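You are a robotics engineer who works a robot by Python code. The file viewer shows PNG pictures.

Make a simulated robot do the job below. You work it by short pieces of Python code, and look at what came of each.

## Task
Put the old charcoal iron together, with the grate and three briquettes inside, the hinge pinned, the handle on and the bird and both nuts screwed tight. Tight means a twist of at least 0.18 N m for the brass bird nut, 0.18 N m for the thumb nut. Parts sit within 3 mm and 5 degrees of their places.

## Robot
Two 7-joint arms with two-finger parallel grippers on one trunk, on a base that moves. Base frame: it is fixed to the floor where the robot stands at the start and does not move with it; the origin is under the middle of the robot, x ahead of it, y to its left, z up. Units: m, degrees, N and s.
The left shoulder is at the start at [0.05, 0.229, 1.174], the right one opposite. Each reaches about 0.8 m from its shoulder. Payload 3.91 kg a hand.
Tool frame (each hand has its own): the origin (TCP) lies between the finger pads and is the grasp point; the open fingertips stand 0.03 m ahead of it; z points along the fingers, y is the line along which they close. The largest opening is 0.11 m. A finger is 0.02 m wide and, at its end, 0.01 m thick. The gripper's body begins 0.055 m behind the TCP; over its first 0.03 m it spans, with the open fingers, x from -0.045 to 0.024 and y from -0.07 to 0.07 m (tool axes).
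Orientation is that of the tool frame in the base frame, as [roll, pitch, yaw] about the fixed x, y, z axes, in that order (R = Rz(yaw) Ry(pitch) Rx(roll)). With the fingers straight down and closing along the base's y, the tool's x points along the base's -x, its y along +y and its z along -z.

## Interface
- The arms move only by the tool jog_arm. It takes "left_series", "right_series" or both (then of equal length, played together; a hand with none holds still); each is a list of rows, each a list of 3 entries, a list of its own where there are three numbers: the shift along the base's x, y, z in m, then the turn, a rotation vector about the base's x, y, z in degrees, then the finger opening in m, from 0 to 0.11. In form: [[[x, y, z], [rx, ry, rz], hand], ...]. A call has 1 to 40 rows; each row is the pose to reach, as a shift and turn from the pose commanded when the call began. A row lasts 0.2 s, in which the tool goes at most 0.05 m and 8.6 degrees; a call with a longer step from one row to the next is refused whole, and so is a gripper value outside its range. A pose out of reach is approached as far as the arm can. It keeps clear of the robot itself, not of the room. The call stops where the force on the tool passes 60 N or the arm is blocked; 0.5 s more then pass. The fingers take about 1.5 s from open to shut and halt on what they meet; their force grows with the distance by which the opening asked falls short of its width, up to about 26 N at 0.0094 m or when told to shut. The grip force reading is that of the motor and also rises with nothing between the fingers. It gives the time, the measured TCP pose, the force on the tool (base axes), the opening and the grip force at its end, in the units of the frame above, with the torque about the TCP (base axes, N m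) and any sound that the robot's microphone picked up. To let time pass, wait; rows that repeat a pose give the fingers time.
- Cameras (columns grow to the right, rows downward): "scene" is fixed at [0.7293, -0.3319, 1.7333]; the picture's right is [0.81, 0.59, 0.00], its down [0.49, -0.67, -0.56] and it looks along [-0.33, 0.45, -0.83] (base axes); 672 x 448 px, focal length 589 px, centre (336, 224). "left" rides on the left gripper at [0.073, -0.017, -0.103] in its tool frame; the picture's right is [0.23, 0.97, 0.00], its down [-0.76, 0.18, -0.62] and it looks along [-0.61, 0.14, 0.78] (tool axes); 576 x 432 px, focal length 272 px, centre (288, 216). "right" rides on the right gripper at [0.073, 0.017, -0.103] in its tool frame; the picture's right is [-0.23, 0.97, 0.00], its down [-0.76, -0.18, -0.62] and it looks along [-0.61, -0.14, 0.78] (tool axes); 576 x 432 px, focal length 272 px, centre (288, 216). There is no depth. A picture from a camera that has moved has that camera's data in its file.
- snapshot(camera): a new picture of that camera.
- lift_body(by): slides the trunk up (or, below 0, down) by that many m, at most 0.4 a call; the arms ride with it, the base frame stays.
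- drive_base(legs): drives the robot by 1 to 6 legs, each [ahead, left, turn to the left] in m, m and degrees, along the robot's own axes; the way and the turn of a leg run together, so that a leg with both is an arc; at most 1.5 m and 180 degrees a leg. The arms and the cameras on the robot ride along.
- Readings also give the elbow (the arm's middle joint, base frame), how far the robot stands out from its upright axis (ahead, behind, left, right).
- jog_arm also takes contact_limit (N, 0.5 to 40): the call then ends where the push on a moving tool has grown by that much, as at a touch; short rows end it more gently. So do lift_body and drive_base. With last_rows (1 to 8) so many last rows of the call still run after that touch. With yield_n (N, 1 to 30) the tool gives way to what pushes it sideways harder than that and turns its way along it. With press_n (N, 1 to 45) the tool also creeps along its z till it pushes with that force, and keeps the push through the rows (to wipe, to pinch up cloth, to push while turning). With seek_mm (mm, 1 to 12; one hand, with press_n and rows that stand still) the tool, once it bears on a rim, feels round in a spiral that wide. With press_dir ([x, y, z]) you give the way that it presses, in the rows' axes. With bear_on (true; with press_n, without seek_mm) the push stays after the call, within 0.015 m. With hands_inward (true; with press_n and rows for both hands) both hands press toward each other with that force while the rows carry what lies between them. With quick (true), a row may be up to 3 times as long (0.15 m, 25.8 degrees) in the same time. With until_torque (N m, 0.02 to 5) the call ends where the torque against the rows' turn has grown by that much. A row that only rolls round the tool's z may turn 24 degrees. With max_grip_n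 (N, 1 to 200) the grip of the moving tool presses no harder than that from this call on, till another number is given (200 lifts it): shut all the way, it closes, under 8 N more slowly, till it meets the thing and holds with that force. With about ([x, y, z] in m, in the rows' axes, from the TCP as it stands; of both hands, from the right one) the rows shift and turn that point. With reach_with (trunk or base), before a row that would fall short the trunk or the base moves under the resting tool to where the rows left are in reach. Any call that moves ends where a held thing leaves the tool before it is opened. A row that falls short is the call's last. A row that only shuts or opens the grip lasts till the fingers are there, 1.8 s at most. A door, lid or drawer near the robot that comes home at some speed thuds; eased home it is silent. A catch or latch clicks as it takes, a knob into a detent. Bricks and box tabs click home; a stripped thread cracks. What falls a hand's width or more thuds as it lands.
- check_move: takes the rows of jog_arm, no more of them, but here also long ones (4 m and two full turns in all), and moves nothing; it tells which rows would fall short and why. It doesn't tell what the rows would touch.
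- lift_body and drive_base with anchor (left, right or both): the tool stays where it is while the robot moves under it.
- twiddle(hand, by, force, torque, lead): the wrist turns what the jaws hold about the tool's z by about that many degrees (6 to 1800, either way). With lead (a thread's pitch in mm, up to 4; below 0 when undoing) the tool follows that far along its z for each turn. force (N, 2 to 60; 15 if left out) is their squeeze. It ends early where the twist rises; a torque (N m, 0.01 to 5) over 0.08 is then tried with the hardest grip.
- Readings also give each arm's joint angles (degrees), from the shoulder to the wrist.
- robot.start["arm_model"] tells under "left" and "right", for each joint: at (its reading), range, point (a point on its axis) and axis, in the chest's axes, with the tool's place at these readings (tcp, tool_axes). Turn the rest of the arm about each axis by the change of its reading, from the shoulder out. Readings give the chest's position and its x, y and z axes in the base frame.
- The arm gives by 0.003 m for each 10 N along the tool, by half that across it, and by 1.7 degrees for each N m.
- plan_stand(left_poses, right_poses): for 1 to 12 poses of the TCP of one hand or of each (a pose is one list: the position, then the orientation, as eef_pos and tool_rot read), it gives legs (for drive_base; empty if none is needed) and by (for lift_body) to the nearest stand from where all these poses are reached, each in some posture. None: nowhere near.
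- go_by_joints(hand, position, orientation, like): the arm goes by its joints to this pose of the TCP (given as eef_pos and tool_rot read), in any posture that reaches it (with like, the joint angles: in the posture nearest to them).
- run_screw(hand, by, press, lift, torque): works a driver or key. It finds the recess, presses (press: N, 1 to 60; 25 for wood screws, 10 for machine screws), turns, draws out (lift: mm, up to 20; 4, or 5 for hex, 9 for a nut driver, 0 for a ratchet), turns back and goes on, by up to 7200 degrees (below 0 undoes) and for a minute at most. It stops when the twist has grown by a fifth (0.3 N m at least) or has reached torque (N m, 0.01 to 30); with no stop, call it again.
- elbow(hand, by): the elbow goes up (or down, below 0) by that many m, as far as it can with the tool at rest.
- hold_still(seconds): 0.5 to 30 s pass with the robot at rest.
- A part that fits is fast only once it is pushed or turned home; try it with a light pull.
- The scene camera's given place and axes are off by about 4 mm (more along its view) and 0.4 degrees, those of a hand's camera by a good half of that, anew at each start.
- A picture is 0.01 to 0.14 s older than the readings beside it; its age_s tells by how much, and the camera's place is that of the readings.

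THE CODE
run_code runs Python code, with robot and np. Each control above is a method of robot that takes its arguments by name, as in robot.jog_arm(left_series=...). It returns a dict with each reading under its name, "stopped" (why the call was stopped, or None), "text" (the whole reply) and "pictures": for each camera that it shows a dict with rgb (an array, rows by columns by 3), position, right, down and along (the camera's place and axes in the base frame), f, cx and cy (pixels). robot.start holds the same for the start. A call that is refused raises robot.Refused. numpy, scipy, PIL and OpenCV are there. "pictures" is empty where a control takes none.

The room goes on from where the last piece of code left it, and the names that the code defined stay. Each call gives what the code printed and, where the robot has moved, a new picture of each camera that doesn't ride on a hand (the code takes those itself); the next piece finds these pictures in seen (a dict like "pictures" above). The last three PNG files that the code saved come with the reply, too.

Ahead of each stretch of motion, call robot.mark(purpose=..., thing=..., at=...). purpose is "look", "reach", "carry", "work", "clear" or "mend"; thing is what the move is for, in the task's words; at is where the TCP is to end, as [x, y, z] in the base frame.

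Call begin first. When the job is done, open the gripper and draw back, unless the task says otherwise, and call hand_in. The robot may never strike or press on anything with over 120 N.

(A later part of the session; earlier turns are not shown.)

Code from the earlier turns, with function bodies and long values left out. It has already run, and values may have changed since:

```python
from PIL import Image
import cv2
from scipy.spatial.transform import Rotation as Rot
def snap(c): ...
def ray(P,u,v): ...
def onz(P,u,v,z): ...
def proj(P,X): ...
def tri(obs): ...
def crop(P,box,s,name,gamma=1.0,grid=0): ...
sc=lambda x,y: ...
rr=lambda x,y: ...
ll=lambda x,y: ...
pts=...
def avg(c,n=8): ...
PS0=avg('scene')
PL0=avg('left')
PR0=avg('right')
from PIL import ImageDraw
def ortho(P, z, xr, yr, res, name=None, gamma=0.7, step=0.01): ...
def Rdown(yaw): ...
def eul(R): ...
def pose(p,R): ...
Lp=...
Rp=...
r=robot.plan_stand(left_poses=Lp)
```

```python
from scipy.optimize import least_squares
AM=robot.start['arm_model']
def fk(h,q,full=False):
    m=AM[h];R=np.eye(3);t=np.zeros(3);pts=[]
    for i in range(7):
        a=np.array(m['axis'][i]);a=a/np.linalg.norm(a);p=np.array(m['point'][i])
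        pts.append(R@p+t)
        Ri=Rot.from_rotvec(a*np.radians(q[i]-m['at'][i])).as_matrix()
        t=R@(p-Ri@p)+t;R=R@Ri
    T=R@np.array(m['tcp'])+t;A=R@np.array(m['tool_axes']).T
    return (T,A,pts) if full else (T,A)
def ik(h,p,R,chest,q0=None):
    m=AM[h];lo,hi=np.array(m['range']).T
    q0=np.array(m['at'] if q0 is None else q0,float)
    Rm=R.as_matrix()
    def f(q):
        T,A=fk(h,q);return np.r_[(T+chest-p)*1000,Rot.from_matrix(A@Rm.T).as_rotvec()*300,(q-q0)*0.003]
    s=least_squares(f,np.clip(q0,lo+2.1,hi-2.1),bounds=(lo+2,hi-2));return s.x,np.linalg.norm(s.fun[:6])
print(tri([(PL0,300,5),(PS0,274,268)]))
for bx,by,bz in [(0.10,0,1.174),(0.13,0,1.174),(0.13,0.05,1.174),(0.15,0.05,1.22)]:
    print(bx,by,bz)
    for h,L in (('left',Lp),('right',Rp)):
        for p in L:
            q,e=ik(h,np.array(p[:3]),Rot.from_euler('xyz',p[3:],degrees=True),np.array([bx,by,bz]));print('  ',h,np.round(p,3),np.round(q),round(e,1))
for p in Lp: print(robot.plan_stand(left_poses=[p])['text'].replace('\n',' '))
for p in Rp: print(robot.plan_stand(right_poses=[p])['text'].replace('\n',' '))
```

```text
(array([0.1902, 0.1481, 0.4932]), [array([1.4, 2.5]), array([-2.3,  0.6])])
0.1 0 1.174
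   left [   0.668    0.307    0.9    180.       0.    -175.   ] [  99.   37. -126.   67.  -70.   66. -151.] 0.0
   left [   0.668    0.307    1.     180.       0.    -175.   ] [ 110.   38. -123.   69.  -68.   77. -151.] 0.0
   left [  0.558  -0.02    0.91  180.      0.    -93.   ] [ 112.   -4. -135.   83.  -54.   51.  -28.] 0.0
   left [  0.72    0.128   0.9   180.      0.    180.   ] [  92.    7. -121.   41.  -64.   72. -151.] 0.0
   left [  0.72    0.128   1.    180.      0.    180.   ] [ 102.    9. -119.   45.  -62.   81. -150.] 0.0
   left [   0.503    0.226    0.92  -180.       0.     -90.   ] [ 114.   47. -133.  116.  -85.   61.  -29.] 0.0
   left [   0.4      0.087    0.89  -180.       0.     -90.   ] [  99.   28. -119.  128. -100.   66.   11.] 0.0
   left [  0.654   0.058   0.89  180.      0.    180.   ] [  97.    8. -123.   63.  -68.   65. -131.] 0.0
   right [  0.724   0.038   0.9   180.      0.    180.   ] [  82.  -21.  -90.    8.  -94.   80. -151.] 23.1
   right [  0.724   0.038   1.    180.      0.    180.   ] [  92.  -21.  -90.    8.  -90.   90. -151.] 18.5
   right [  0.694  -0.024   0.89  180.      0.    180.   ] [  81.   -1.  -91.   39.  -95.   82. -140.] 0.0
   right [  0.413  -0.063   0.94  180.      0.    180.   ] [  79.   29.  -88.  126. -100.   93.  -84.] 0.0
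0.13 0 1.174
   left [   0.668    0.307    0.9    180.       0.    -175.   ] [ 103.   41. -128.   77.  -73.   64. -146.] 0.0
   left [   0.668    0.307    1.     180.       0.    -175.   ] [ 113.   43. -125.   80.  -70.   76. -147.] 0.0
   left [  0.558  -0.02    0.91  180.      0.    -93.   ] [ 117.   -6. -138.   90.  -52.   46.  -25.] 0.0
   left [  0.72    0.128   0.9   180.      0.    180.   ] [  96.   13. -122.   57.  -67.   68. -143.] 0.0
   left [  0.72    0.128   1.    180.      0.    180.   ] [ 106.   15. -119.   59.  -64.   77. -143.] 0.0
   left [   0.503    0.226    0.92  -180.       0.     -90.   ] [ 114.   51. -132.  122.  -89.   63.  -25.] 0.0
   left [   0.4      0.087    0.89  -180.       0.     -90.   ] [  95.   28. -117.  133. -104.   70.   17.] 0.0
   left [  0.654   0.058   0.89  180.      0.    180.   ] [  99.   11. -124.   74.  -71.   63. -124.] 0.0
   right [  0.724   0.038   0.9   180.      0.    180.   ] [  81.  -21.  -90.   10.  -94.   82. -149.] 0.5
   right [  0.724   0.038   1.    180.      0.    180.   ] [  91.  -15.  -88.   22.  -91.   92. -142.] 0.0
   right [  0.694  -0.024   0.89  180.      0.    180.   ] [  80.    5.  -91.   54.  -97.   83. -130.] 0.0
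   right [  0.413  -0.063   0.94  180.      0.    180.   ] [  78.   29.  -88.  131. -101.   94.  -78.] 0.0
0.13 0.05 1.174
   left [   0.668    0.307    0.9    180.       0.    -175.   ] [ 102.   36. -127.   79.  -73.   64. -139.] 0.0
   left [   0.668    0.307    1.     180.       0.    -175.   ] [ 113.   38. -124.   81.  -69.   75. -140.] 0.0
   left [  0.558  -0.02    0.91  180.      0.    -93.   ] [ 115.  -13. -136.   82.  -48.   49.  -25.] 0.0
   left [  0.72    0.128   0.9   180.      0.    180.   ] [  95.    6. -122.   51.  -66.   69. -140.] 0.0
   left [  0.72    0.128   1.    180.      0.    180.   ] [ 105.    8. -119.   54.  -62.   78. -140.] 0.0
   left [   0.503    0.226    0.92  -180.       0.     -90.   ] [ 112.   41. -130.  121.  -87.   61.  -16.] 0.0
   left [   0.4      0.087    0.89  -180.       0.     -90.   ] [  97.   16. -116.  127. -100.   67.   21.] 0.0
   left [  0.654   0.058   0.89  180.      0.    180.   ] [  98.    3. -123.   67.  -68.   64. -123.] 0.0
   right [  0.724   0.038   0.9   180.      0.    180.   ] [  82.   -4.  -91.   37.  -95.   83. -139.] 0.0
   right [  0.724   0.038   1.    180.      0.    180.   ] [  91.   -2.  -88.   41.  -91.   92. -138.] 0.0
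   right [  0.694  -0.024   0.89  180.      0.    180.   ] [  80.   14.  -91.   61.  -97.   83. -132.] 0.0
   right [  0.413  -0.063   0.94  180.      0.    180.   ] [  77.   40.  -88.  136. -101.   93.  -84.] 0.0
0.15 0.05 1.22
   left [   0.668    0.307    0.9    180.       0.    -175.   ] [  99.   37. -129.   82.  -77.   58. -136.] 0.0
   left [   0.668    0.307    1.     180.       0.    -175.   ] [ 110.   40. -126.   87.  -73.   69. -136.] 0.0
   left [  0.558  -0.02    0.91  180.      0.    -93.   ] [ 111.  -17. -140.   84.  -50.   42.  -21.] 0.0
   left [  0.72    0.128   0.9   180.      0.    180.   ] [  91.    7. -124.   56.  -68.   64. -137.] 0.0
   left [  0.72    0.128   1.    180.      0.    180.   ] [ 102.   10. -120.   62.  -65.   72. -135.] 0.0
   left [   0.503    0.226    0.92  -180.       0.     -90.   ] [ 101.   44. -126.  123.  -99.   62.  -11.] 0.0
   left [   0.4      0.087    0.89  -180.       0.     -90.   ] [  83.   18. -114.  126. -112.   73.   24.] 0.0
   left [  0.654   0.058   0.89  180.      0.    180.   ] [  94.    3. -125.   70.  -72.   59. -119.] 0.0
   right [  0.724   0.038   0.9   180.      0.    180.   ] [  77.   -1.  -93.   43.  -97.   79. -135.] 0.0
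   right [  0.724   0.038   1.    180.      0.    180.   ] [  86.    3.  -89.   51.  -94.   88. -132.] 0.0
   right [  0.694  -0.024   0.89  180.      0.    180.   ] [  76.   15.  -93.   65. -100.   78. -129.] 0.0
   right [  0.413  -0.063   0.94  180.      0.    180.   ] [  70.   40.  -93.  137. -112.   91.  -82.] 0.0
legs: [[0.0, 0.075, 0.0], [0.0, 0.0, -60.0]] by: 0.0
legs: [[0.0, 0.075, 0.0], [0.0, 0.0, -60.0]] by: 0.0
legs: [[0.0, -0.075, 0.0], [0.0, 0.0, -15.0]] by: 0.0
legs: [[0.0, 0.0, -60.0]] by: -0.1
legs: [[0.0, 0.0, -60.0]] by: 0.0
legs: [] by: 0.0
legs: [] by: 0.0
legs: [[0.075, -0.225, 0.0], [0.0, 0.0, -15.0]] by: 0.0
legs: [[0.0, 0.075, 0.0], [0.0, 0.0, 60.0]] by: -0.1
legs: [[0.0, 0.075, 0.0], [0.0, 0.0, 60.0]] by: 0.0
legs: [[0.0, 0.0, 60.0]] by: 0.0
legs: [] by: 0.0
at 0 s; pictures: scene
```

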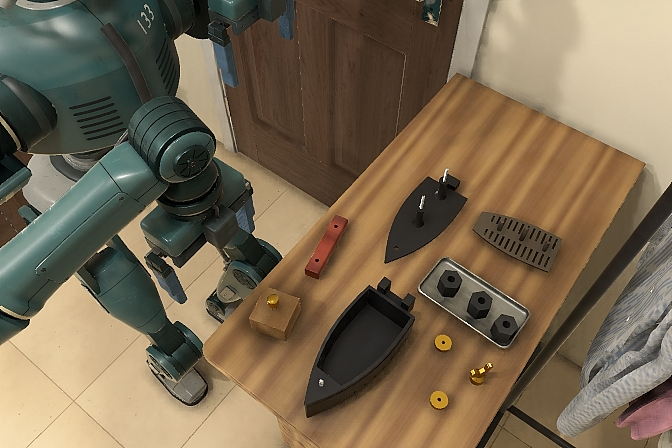

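```python
for z in (0.0,0.3,0.6,0.8,1.0,1.2): print(z,proj(PS0,[-0.295,0,z]),proj(PS0,[0.295,0,z]))
for x in (0.60,0.63,0.66,0.69,0.72,0.75,0.78,0.81,0.84,0.87):
    print(x,robot.plan_stand(left_poses=[pose([x,0.2,0.98],Rdown(40))])['text'].replace('\n',' '))
for x in (0.60,0.63,0.66,0.69,0.72):
    print('both',x,robot.plan_stand(left_poses=[pose([x,0.23,0.98],Rdown(40))],right_poses=[pose([x,-0.23,0.98],Rdown(40))])['text'].replace('\n',' '))
for z in (0.5,0.4,0.3,0.2,0.1):
    print('low',z,robot.plan_stand(right_poses=[pose([0.05,-0.4,z],Rdown(0))])['text'].replace('\n',' '))
for z in (1.9,1.95,2.0,2.03):
    print('hi',z,robot.plan_stand(left_poses=[pose([0.66,0.23,1.08],Rdown(40))],right_poses=[pose([0.125,-0.3,z],Rot.identity())])['text'].replace('\n',' '))
print(robot.check_move(left_series=[[[0.41,0.17,-0.3],[0,0,5],0.05]])['text'])
```

```text
0.0 [141.3455 299.5128] [282.4381 405.6998]
0.3 [112.413  251.7804] [273.4391 369.5855]
0.6 [ 73.3782 187.3813] [260.8056 318.8854]
0.8 [ 38.7856 130.3108] [249.1076 271.9397]
1.0 [-6.3027 55.9247] [233.0993 207.6964]
1.2 [-67.5174 -45.0666] [209.8606 114.436 ]
0.6 legs: [[0.0, 0.0, -15.0]] by: 0.0
0.63 legs: [[0.0, 0.0, -30.0]] by: 0.0
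0.66 legs: [[0.0, 0.0, -30.0]] by: 0.0
0.69 legs: [[0.0, 0.0, -60.0]] by: 0.0
0.72 legs: [[0.0, 0.075, 0.0], [0.0, 0.0, -60.0]] by: 0.0
0.75 legs: [[0.45, -0.45, 0.0]] by: 0.0
0.78 legs: [[0.525, -0.45, 0.0]] by: 0.0
0.81 legs: [[0.525, -0.45, 0.0]] by: 0.0
0.84 legs: [[0.6, -0.45, 0.0]] by: 0.0
0.87 legs: [[0.6, -0.45, 0.0]] by: 0.0
both 0.6 legs: [[0.225, -0.375, 0.0]] by: 0.0
both 0.63 legs: [[0.45, -0.45, 0.0], [0.0, 0.0, 15.0]] by: 0.1
both 0.66 legs: [[0.9, -0.375, 0.0]] by: 0.0
both 0.69 legs: [[0.525, -0.45, 0.0], [0.0, 0.0, 15.0]] by: 0.1
both 0.72 legs: [[0.525, -0.45, 0.0], [0.0, 0.0, 15.0]] by: 0.1
low 0.5 legs: [] by: -0.1
low 0.4 legs: [] by: -0.2
low 0.3 legs: [] by: -0.3
low 0.2 legs: [] by: -0.3
low 0.1 legs: None by: None
hi 1.9 legs: [[0.0, 0.0, -30.0]] by: 0.1
hi 1.95 legs: [[0.0, 0.0, -30.0]] by: 0.1
hi 2.0 legs: [[0.0, 0.0, -30.0]] by: 0.1
hi 2.03 legs: None by: None
left hand would fall short: row 1 (row 1: joint 7 at its end (1 is at the shoulder); short by 0.022 m and 0.0 degrees; no clear posture reaches the last pose from here; it does with the base 0.1 m ahead and 0.0 to the left; it does with the tool turned by [23.0, -19.0, 0.0] degrees about the base axes; with reach_with the robot looks for a place from which the rows are in reach)
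at 0 s; pictures: scene
```

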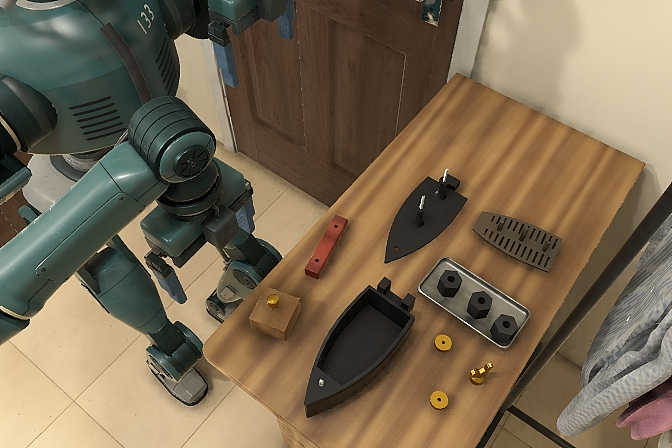

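```python
LAST=robot.start
def st(r,h=None):
    global LAST;LAST=r
    for hh in ([h] if h else ['left','right']):
        print(hh,'pos',r[hh+'_eef_pos'],'rot',r[hh+'_tool_rot'],'F',r[hh+'_force'],'M',r[hh+'_moment'],'gap',r[hh+'_finger_gap'],'grip',r[hh+'_gripper_force'],'q',r[hh+'_joint angles'])
    print('t',r['t'],'stopped:',r['stopped'],'| chest',r['chest position'])
    for l in r['text'].split('\n'):
        if not l.startswith(('t:','left_','right_','trunk','robot x','stands','chest')): print('  >',l)
    return r
robot.mark(purpose='reach',thing='grate',at=[0.668,0.307,0.91])
r=st(robot.drive_base(legs=[[0.03,0.01,-30]]))
print(r['text'])
```

```text
left pos [0.3194, -0.0099, 1.2015] rot [-179.9, 0.0, 150.1] F [0.1, 0.1, 0.0] M [0.0, -0.02, -0.02] gap 0.1098 grip 0.1 q [147.1, 42.9, -101.5, 125.9, -40.3, 90.2, -101.2]
right pos [0.3101, -0.3066, 1.1419] rot [179.9, 0.0, 149.9] F [0.0, 0.7, -0.5] M [0.03, 0.0, -0.01] gap 0.1099 grip 0.1 q [100.2, 36.0, -72.5, 107.4, -74.3, 109.5, -104.5]
t 1.9 stopped: None | chest [0.0312, 0.0026, 1.1737]
t: 1.9
left_eef_pos: [0.3194, -0.0099, 1.2015]
left_tool_rot: [-179.9, 0.0, 150.1]
left_force: [0.1, 0.1, 0.0]
left_moment: [0.0, -0.02, -0.02]
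left_finger_gap: 0.1098
left_gripper_force: 0.1
left_joint angles: [147.1, 42.9, -101.5, 125.9, -40.3, 90.2, -101.2]
left_elbow: [0.4059, 0.2799, 1.3723]
right_eef_pos: [0.3101, -0.3066, 1.1419]
right_tool_rot: [179.9, 0.0, 149.9]
right_force: [0.0, 0.7, -0.5]
right_moment: [0.03, 0.0, -0.01]
right_finger_gap: 0.1099
right_gripper_force: 0.1
right_joint angles: [100.2, 36.0, -72.5, 107.4, -74.3, 109.5, -104.5]
right_elbow: [0.0981, -0.4932, 1.2256]
trunk travel left (down, up): [-0.394, 0.109]
robot x, y, heading: [0.0315, 0.0024, -30.4]
stands out: [0.442, 0.295, 0.49, 0.461]
chest position: [0.0312, 0.0026, 1.1737]
chest axes: [[0.8654, -0.501, -0.0002], [0.501, 0.8654, -0.0003], [0.0003, 0.0001, 1.0]]
at 2 s; pictures: scene
```

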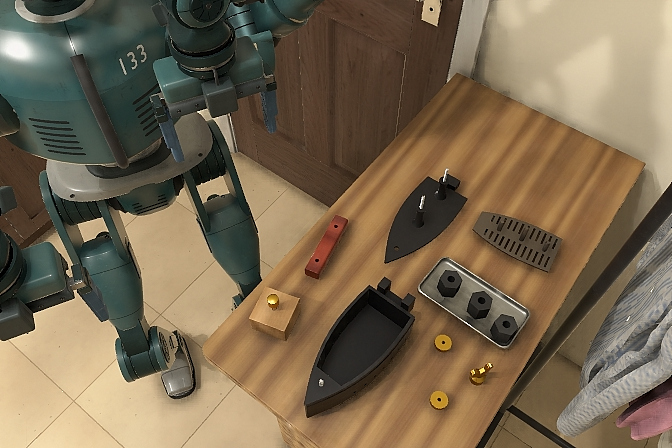

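```python
from scipy.spatial.transform import Slerp
GAP={'left':0.11,'right':0.11}
def cur(h,r=None):
    r=r or LAST
    return np.array(r[h+'_eef_pos'],float),Rot.from_euler('xyz',r[h+'_tool_rot'],degrees=True)
PICS={}
def pic(h,name,n=6):
    rs=[robot.snapshot(camera=h) for i in range(n)]
    P=dict(rs[-1]['pictures'][h]);P['rgb']=np.mean([r['pictures'][h]['rgb'] for r in rs[1:]],0)
    if h!='scene':
        rr_=rs[-1] if h+'_eef_pos' in rs[-1] else LAST
        P['tp'],P['tR']=cur(h,rr_);P['gap']=rr_[h+'_finger_gap']
    P['cam']=h;PICS[name]=P;return P
def rows_for(h,wps,v=0.04,w=7.5,ease=True):
    # wps: list of (pos,Rot or None,gap or None); smooth polyline with rounded corners
    p0,R0=cur(h);ps=[p0];Rs=[R0];gs=[GAP[h]]
    for wp in wps:
        ps.append(np.array(wp[0],float));Rs.append(wp[1] if len(wp)>1 and wp[1] is not None else Rs[-1]);gs.append(wp[2] if len(wp)>2 and wp[2] is not None else gs[-1])
    L=[max(np.linalg.norm(ps[i+1]-ps[i])/v,np.degrees((Rs[i+1]*Rs[i].inv()).magnitude())/w,1e-3) for i in range(len(ps)-1)]
    T=np.r_[0,np.cumsum(L)]
    n=int(np.ceil(T[-1]+(1 if ease and T[-1]>0.5 else 0)))
    wts=np.ones(n)
    if ease and n>=3: wts[0]=wts[-1]=0.5
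    s=np.minimum(np.cumsum(wts)/wts.sum()*T[-1],T[-1])
    sl=Slerp(T,Rot.concatenate(Rs));ps=np.array(ps);rows=[]
    for t in s:
        p=np.array([np.interp(t,T,ps[:,k]) for k in range(3)])
        rows.append([(p-p0).tolist(),(sl(t)*R0.inv()).as_rotvec(degrees=True).tolist(),float(np.interp(t,T,gs))])
    return rows
def go(h,wps,v=0.04,w=7.5,check=False,hold=0,**kw):
    rows=rows_for(h,wps,v,w);rows+= [rows[-1]]*hold
    if check: print(len(rows),robot.check_move(**{h+'_series':rows})['text']);return
    r=robot.jog_arm(**{h+'_series':rows},**kw);GAP[h]=rows[-1][2];return st(r,h)
def grip(h,g,**kw):
    r=robot.jog_arm(**{h+'_series':[[[0,0,0],[0,0,0],g]]},**kw);GAP[h]=g;return st(r,h)
def show(P,name,gamma=0.7,box=(0,0,576,300),s=2.6): return crop(P,box,s,name,gamma,20)
for nm,P_,h in (('L0',PL0,'left'),('R0',PR0,'right')):
    P_['tp'],P_['tR']=cur(h,robot.start);P_['cam']=h;P_['gap']=0.11;PICS[nm]=P_
PS0['cam']='scene';PICS['S0']=PS0
print(robot.snapshot(camera='left').keys())
show(pic('left','L1'),'a.png')
go('left',[([0.52,0.13,1.08],Rdown(35),0.11),([0.668,0.307,0.98],Rdown(95),0.04)],check=True)
go('left',[([0.52,0.13,1.08],Rdown(35),0.11)])
show(pic('left','L2'),'b.png')
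```

```text
dict_keys(['stopped', 'text', 'taken', 'pictures'])
18 every row is in reach
left pos [0.5205, 0.1294, 1.078] rot [179.9, 0.1, -144.9] F [0.5, 0.5, 0.5] M [-0.01, 0.05, -0.01] gap 0.1098 grip 0.1 q [138.8, 76.7, -125.8, 118.2, -75.4, 96.0, -75.9]
t 4.3 stopped: None | chest [0.0317, 0.0024, 1.1745]
  > left joints allow a turn about the tool's z of: [90.0, -250.0]
at 4 s; pictures: scene, a.png, b.png
```

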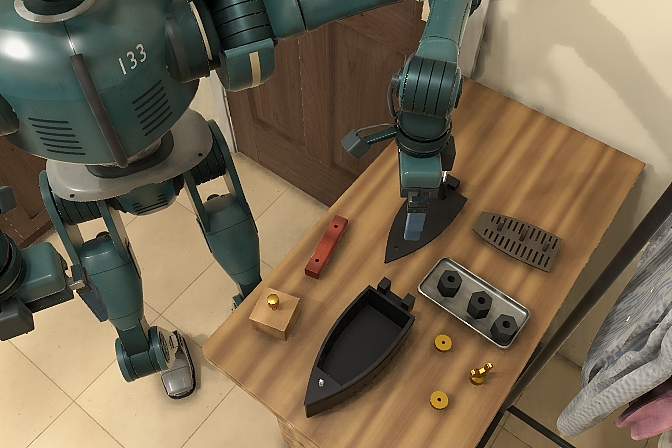

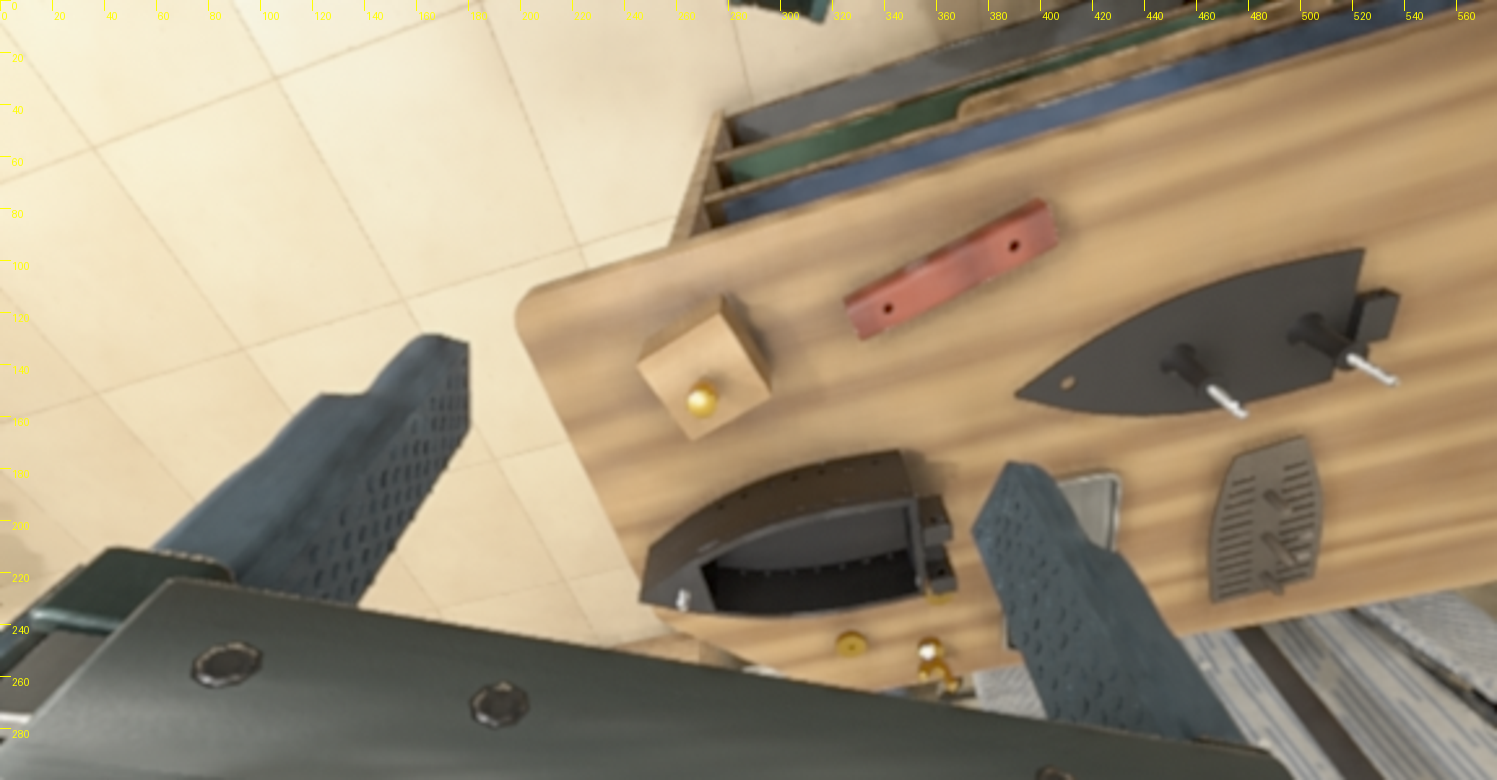

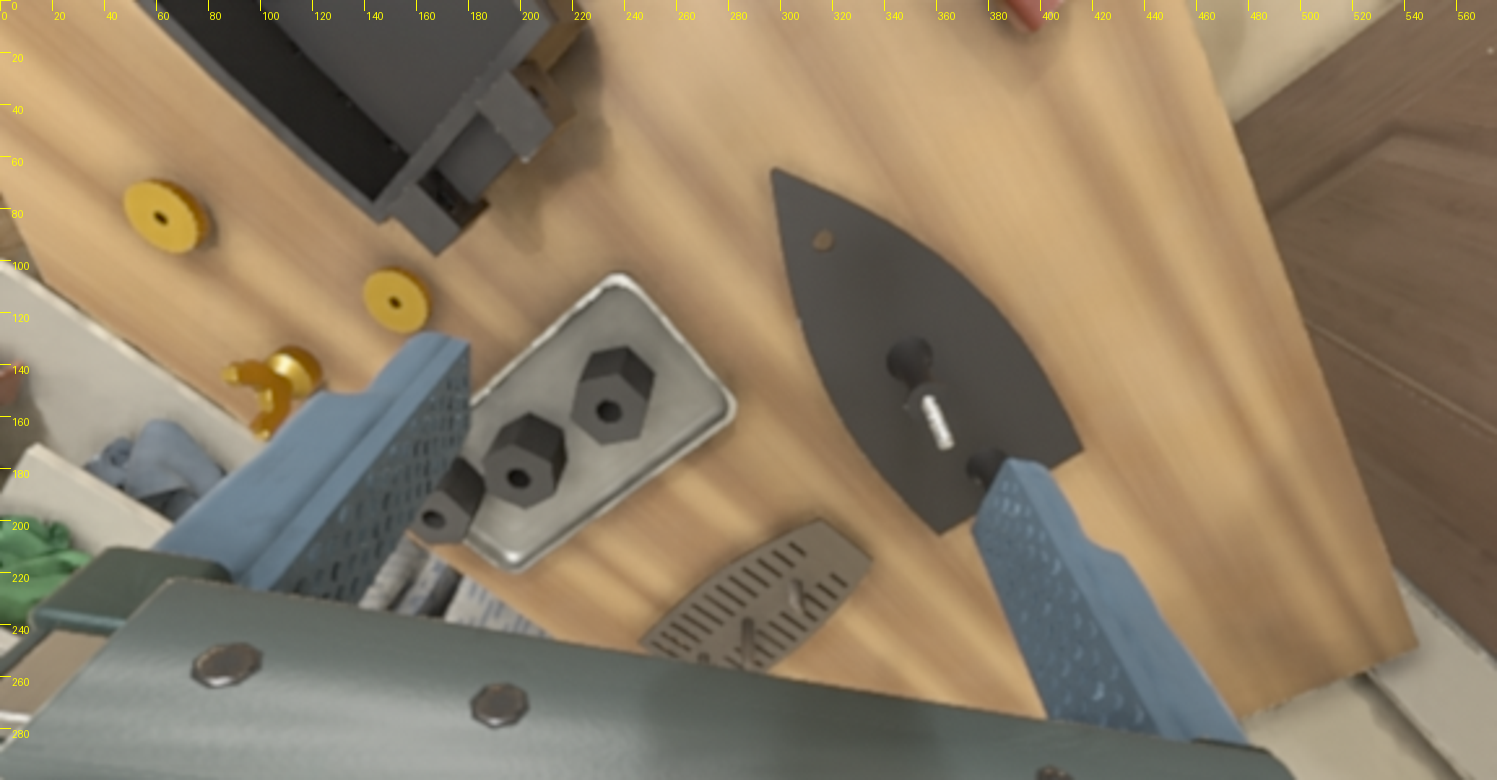

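```python
go('left',[([0.668,0.307,0.975],Rdown(95),0.07)])
show(pic('left','L3'),'a.png')
crop(PICS['L2'],(130,0,260,110),10,'b.png',0.5,10)
crop(PICS['L2'],(40,60,290,230),6,'c.png',0.7,10)
```

```text
left pos [0.6682, 0.3059, 0.9768] rot [-179.9, 0.0, -85.2] F [-0.1, 0.0, -0.3] M [0.02, -0.05, 0.01] gap 0.0698 grip 0.0 q [116.1, 83.1, -121.3, 78.9, -86.1, 85.3, -60.5]
t 6.6 stopped: None | chest [0.0317, 0.002, 1.1743]
  > left joints allow a turn about the tool's z of: [110.0, -230.0]
at 7 s; pictures: scene, a.png, b.png, c.png
```

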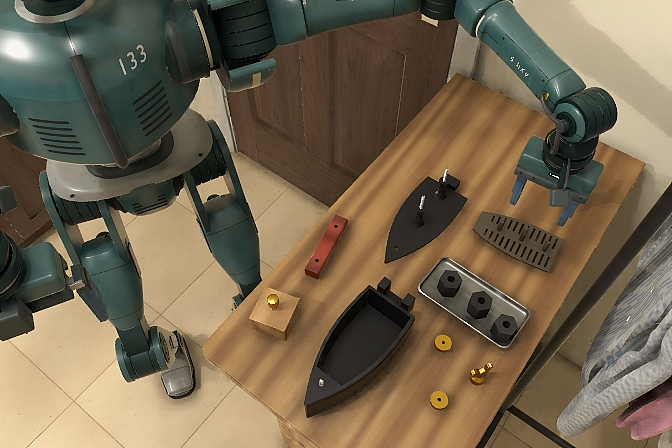

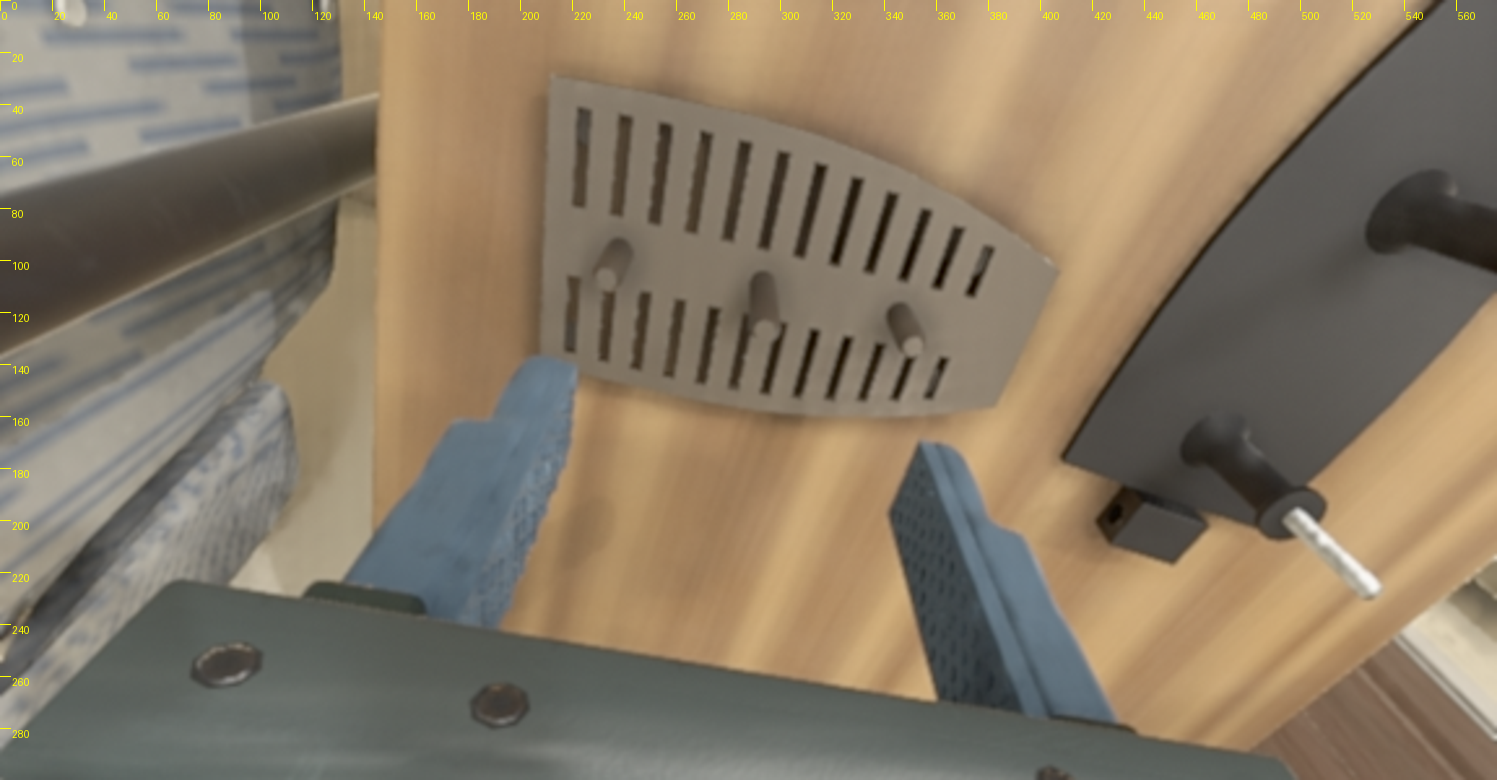

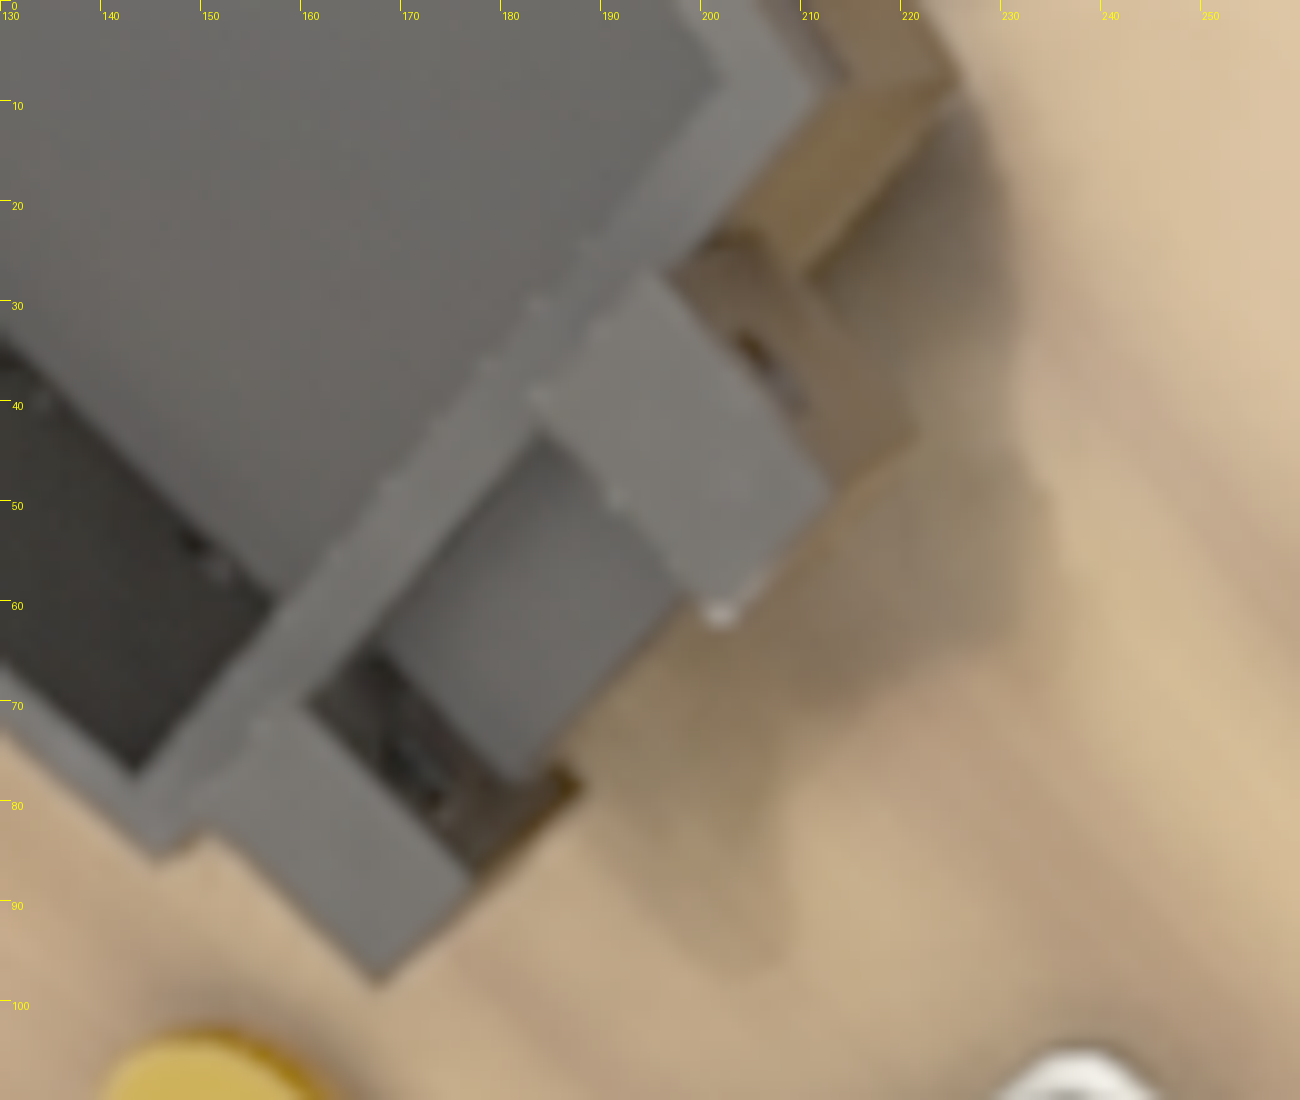

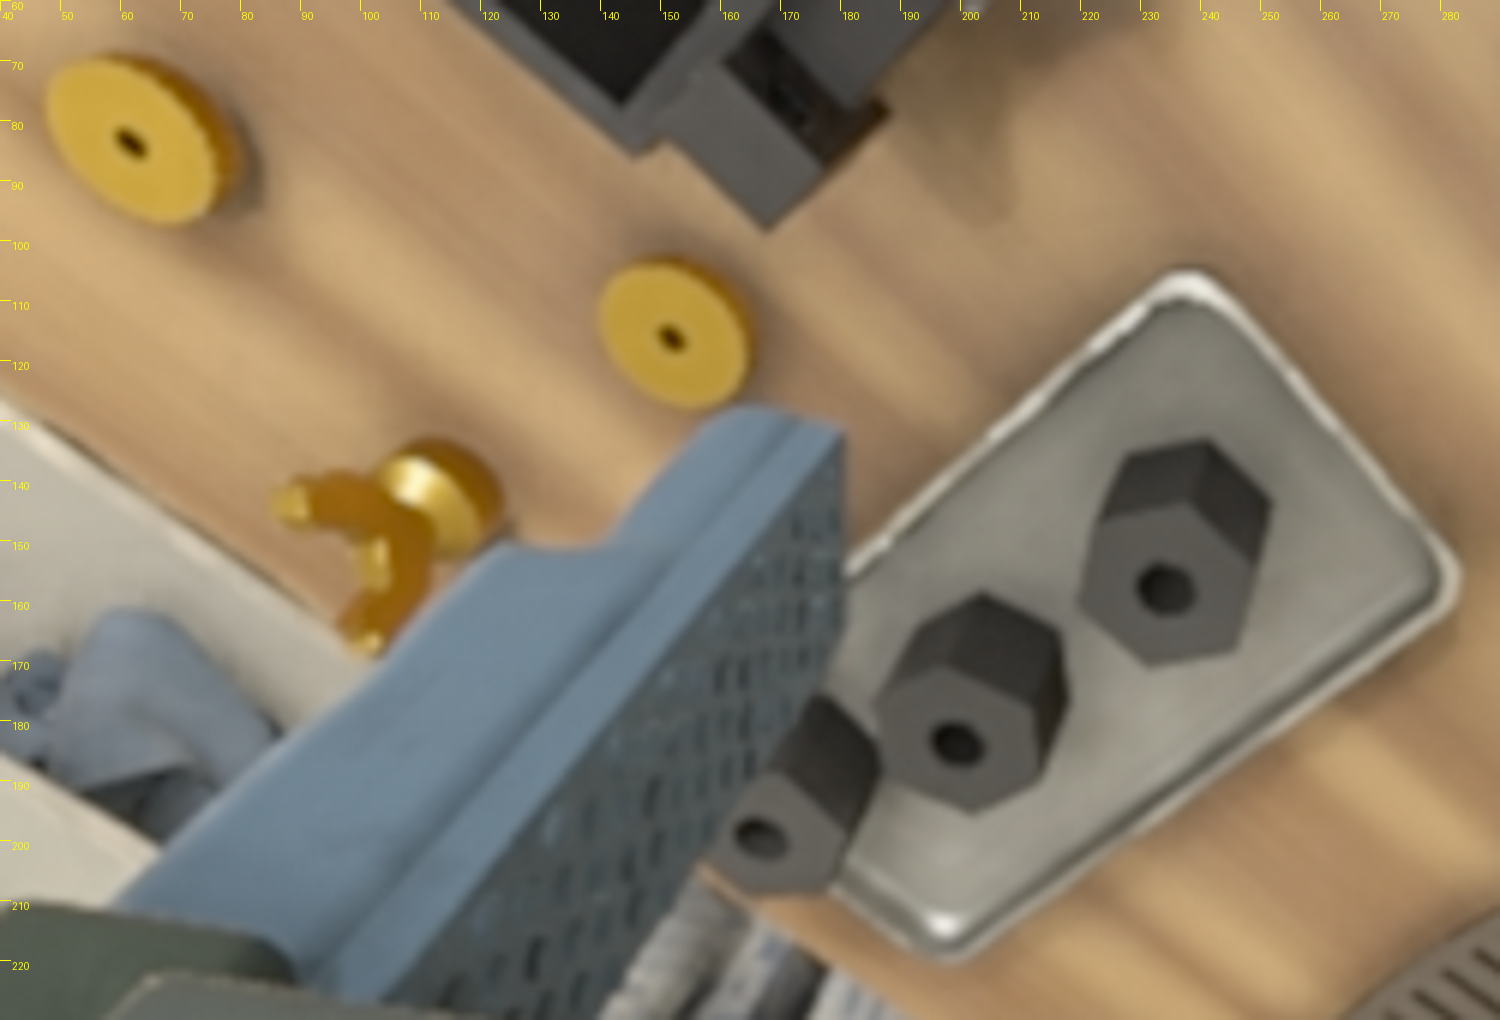

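```python
crop(PICS['L3'],(200,20,420,180),7,'a.png',0.8,10)
crop(PICS['L2'],(240,55,430,260),6,'b.png',0.7,10)
crop(PICS['L1'],(235,70,545,270),5,'c.png',0.6,10)
```

```text
at 7 s; pictures: a.png, b.png, c.png
```

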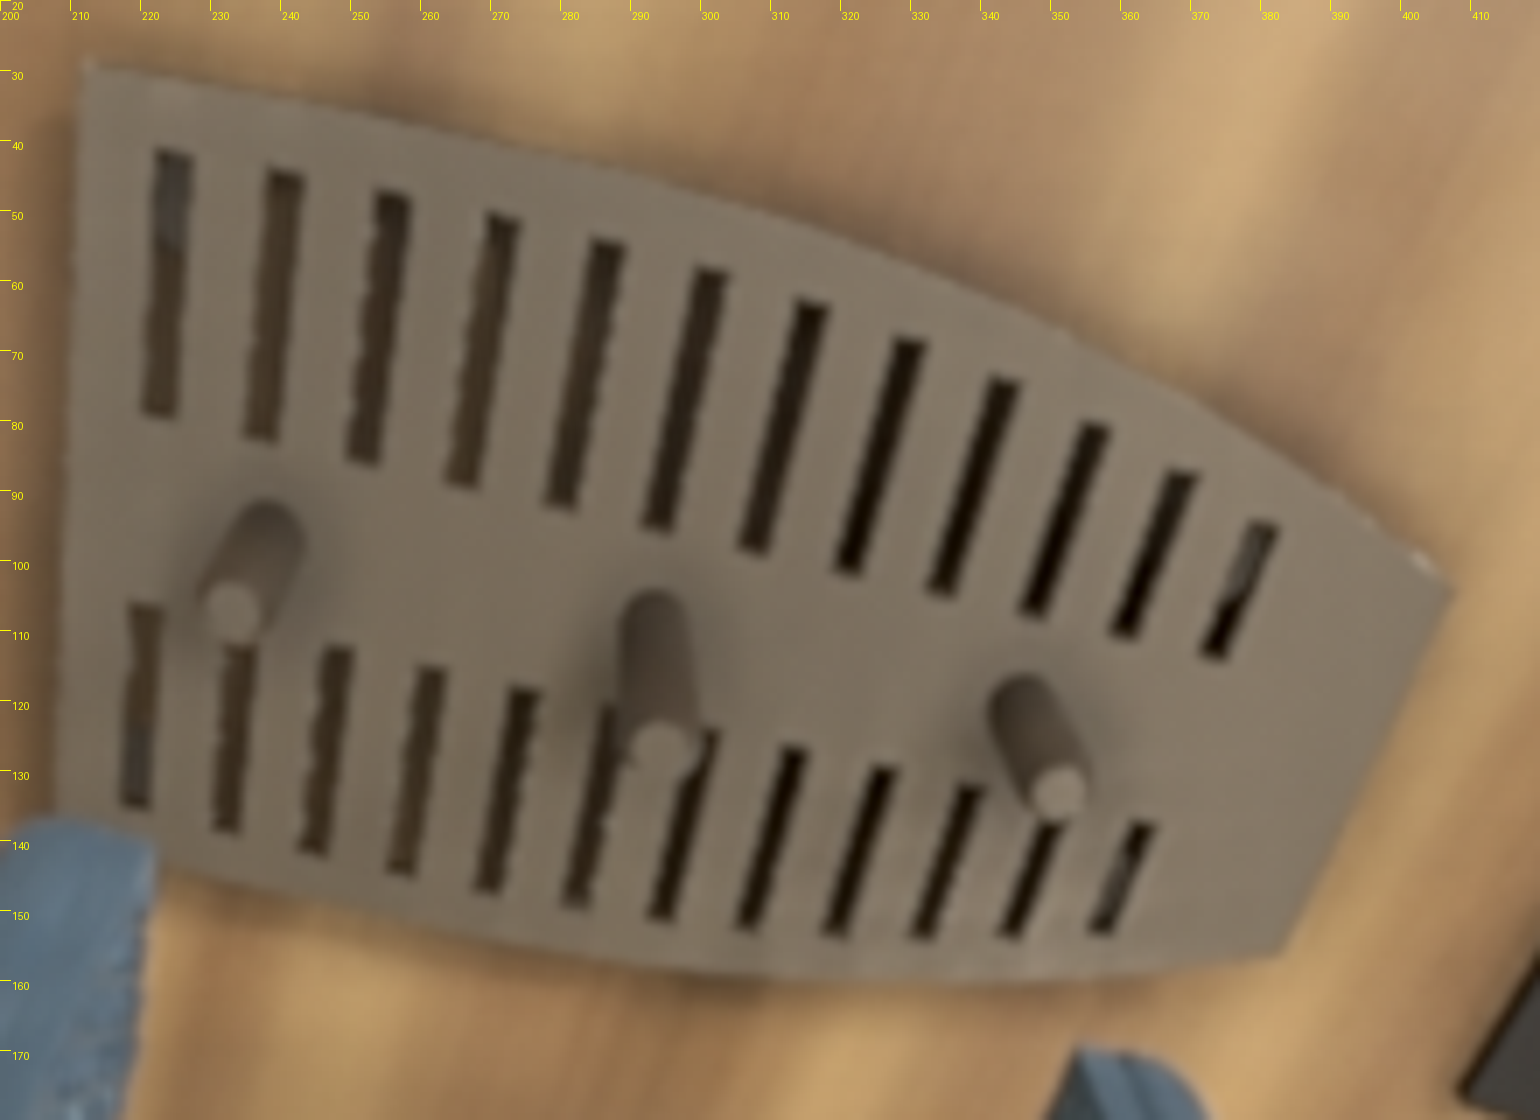

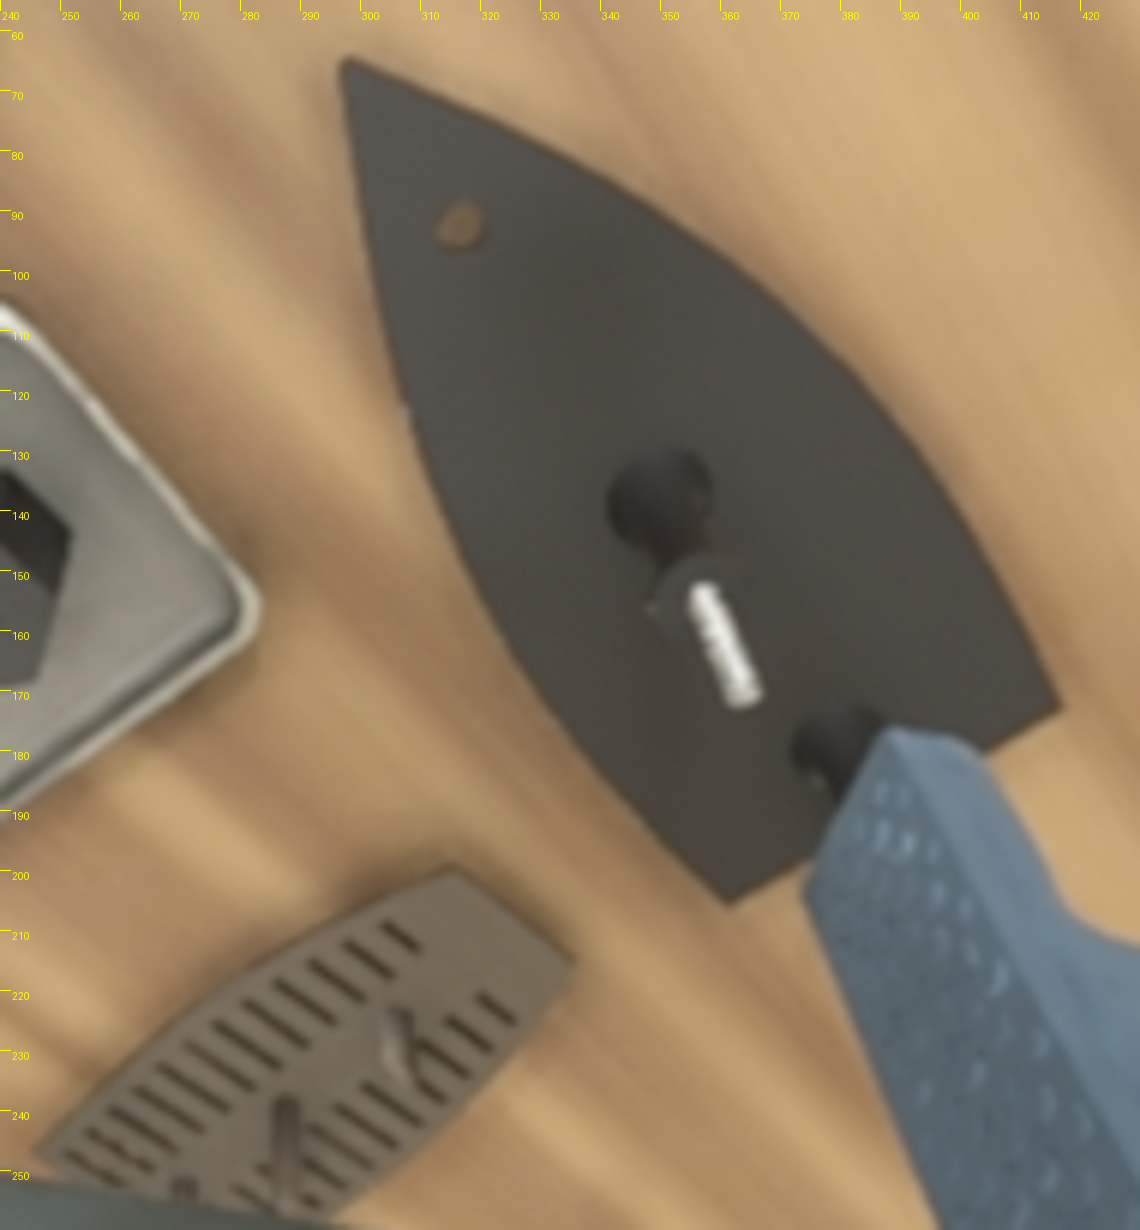

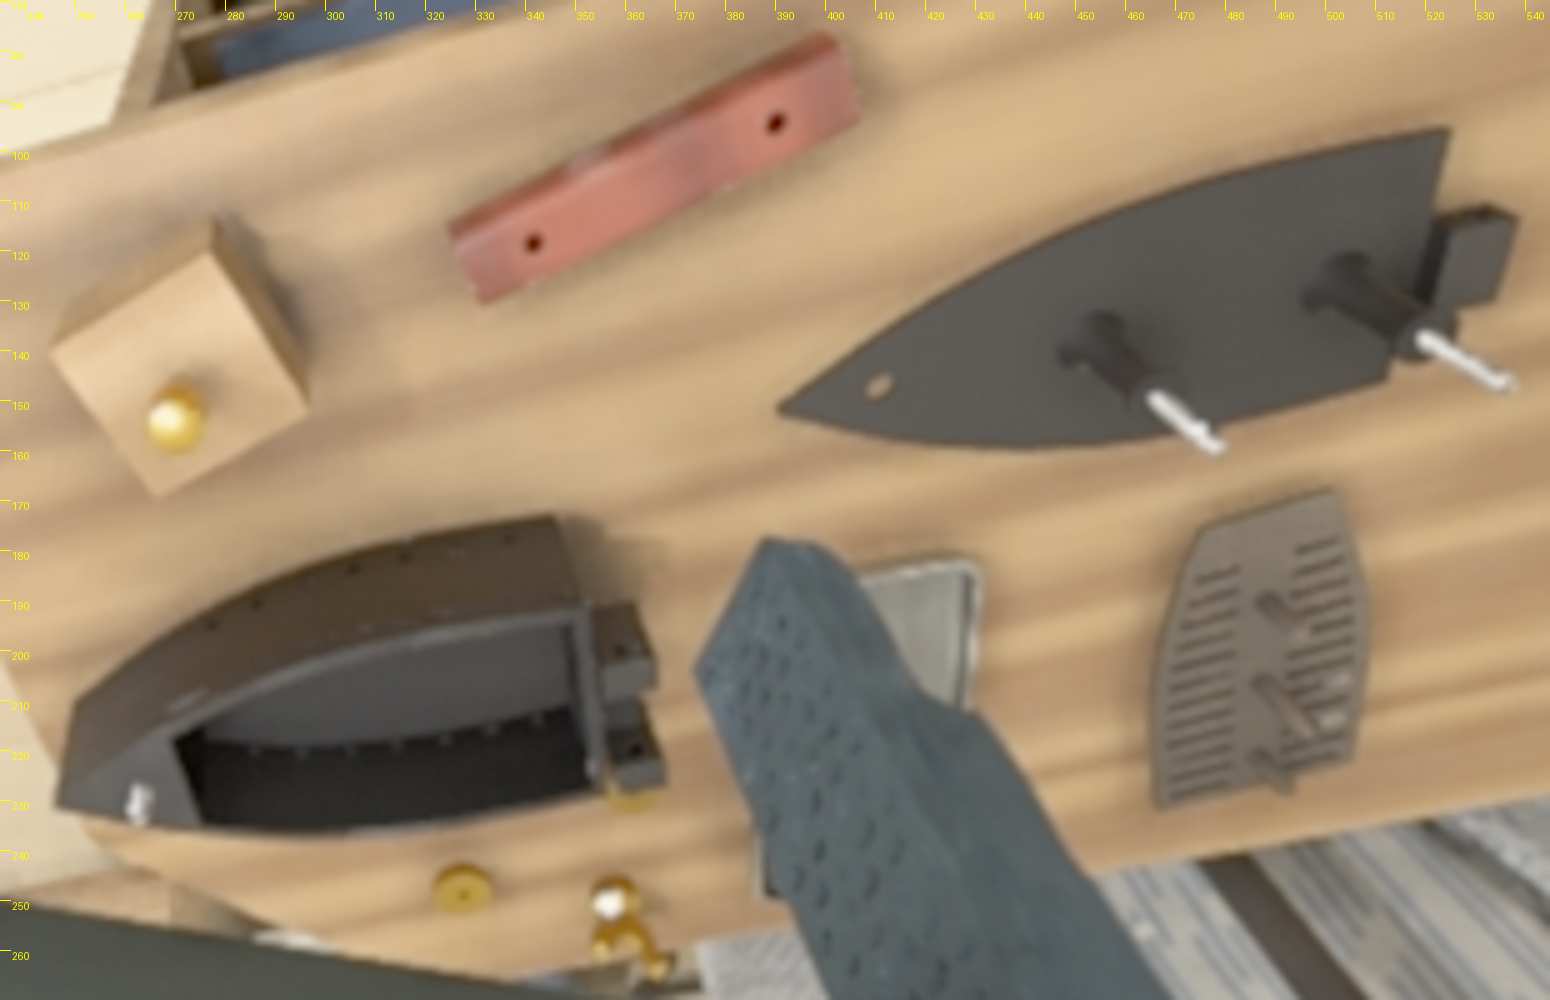

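```python
crop(PICS['L3'],(400,140,550,250),9,'a.png',0.6,10)
crop(pic('scene','S3'),(465,140,610,280),8,'b.png',0.7,10)
crop(PS0,(240,200,370,345),8,'c.png',0.8,10)
```

```text
at 7 s; pictures: a.png, b.png, c.png
```

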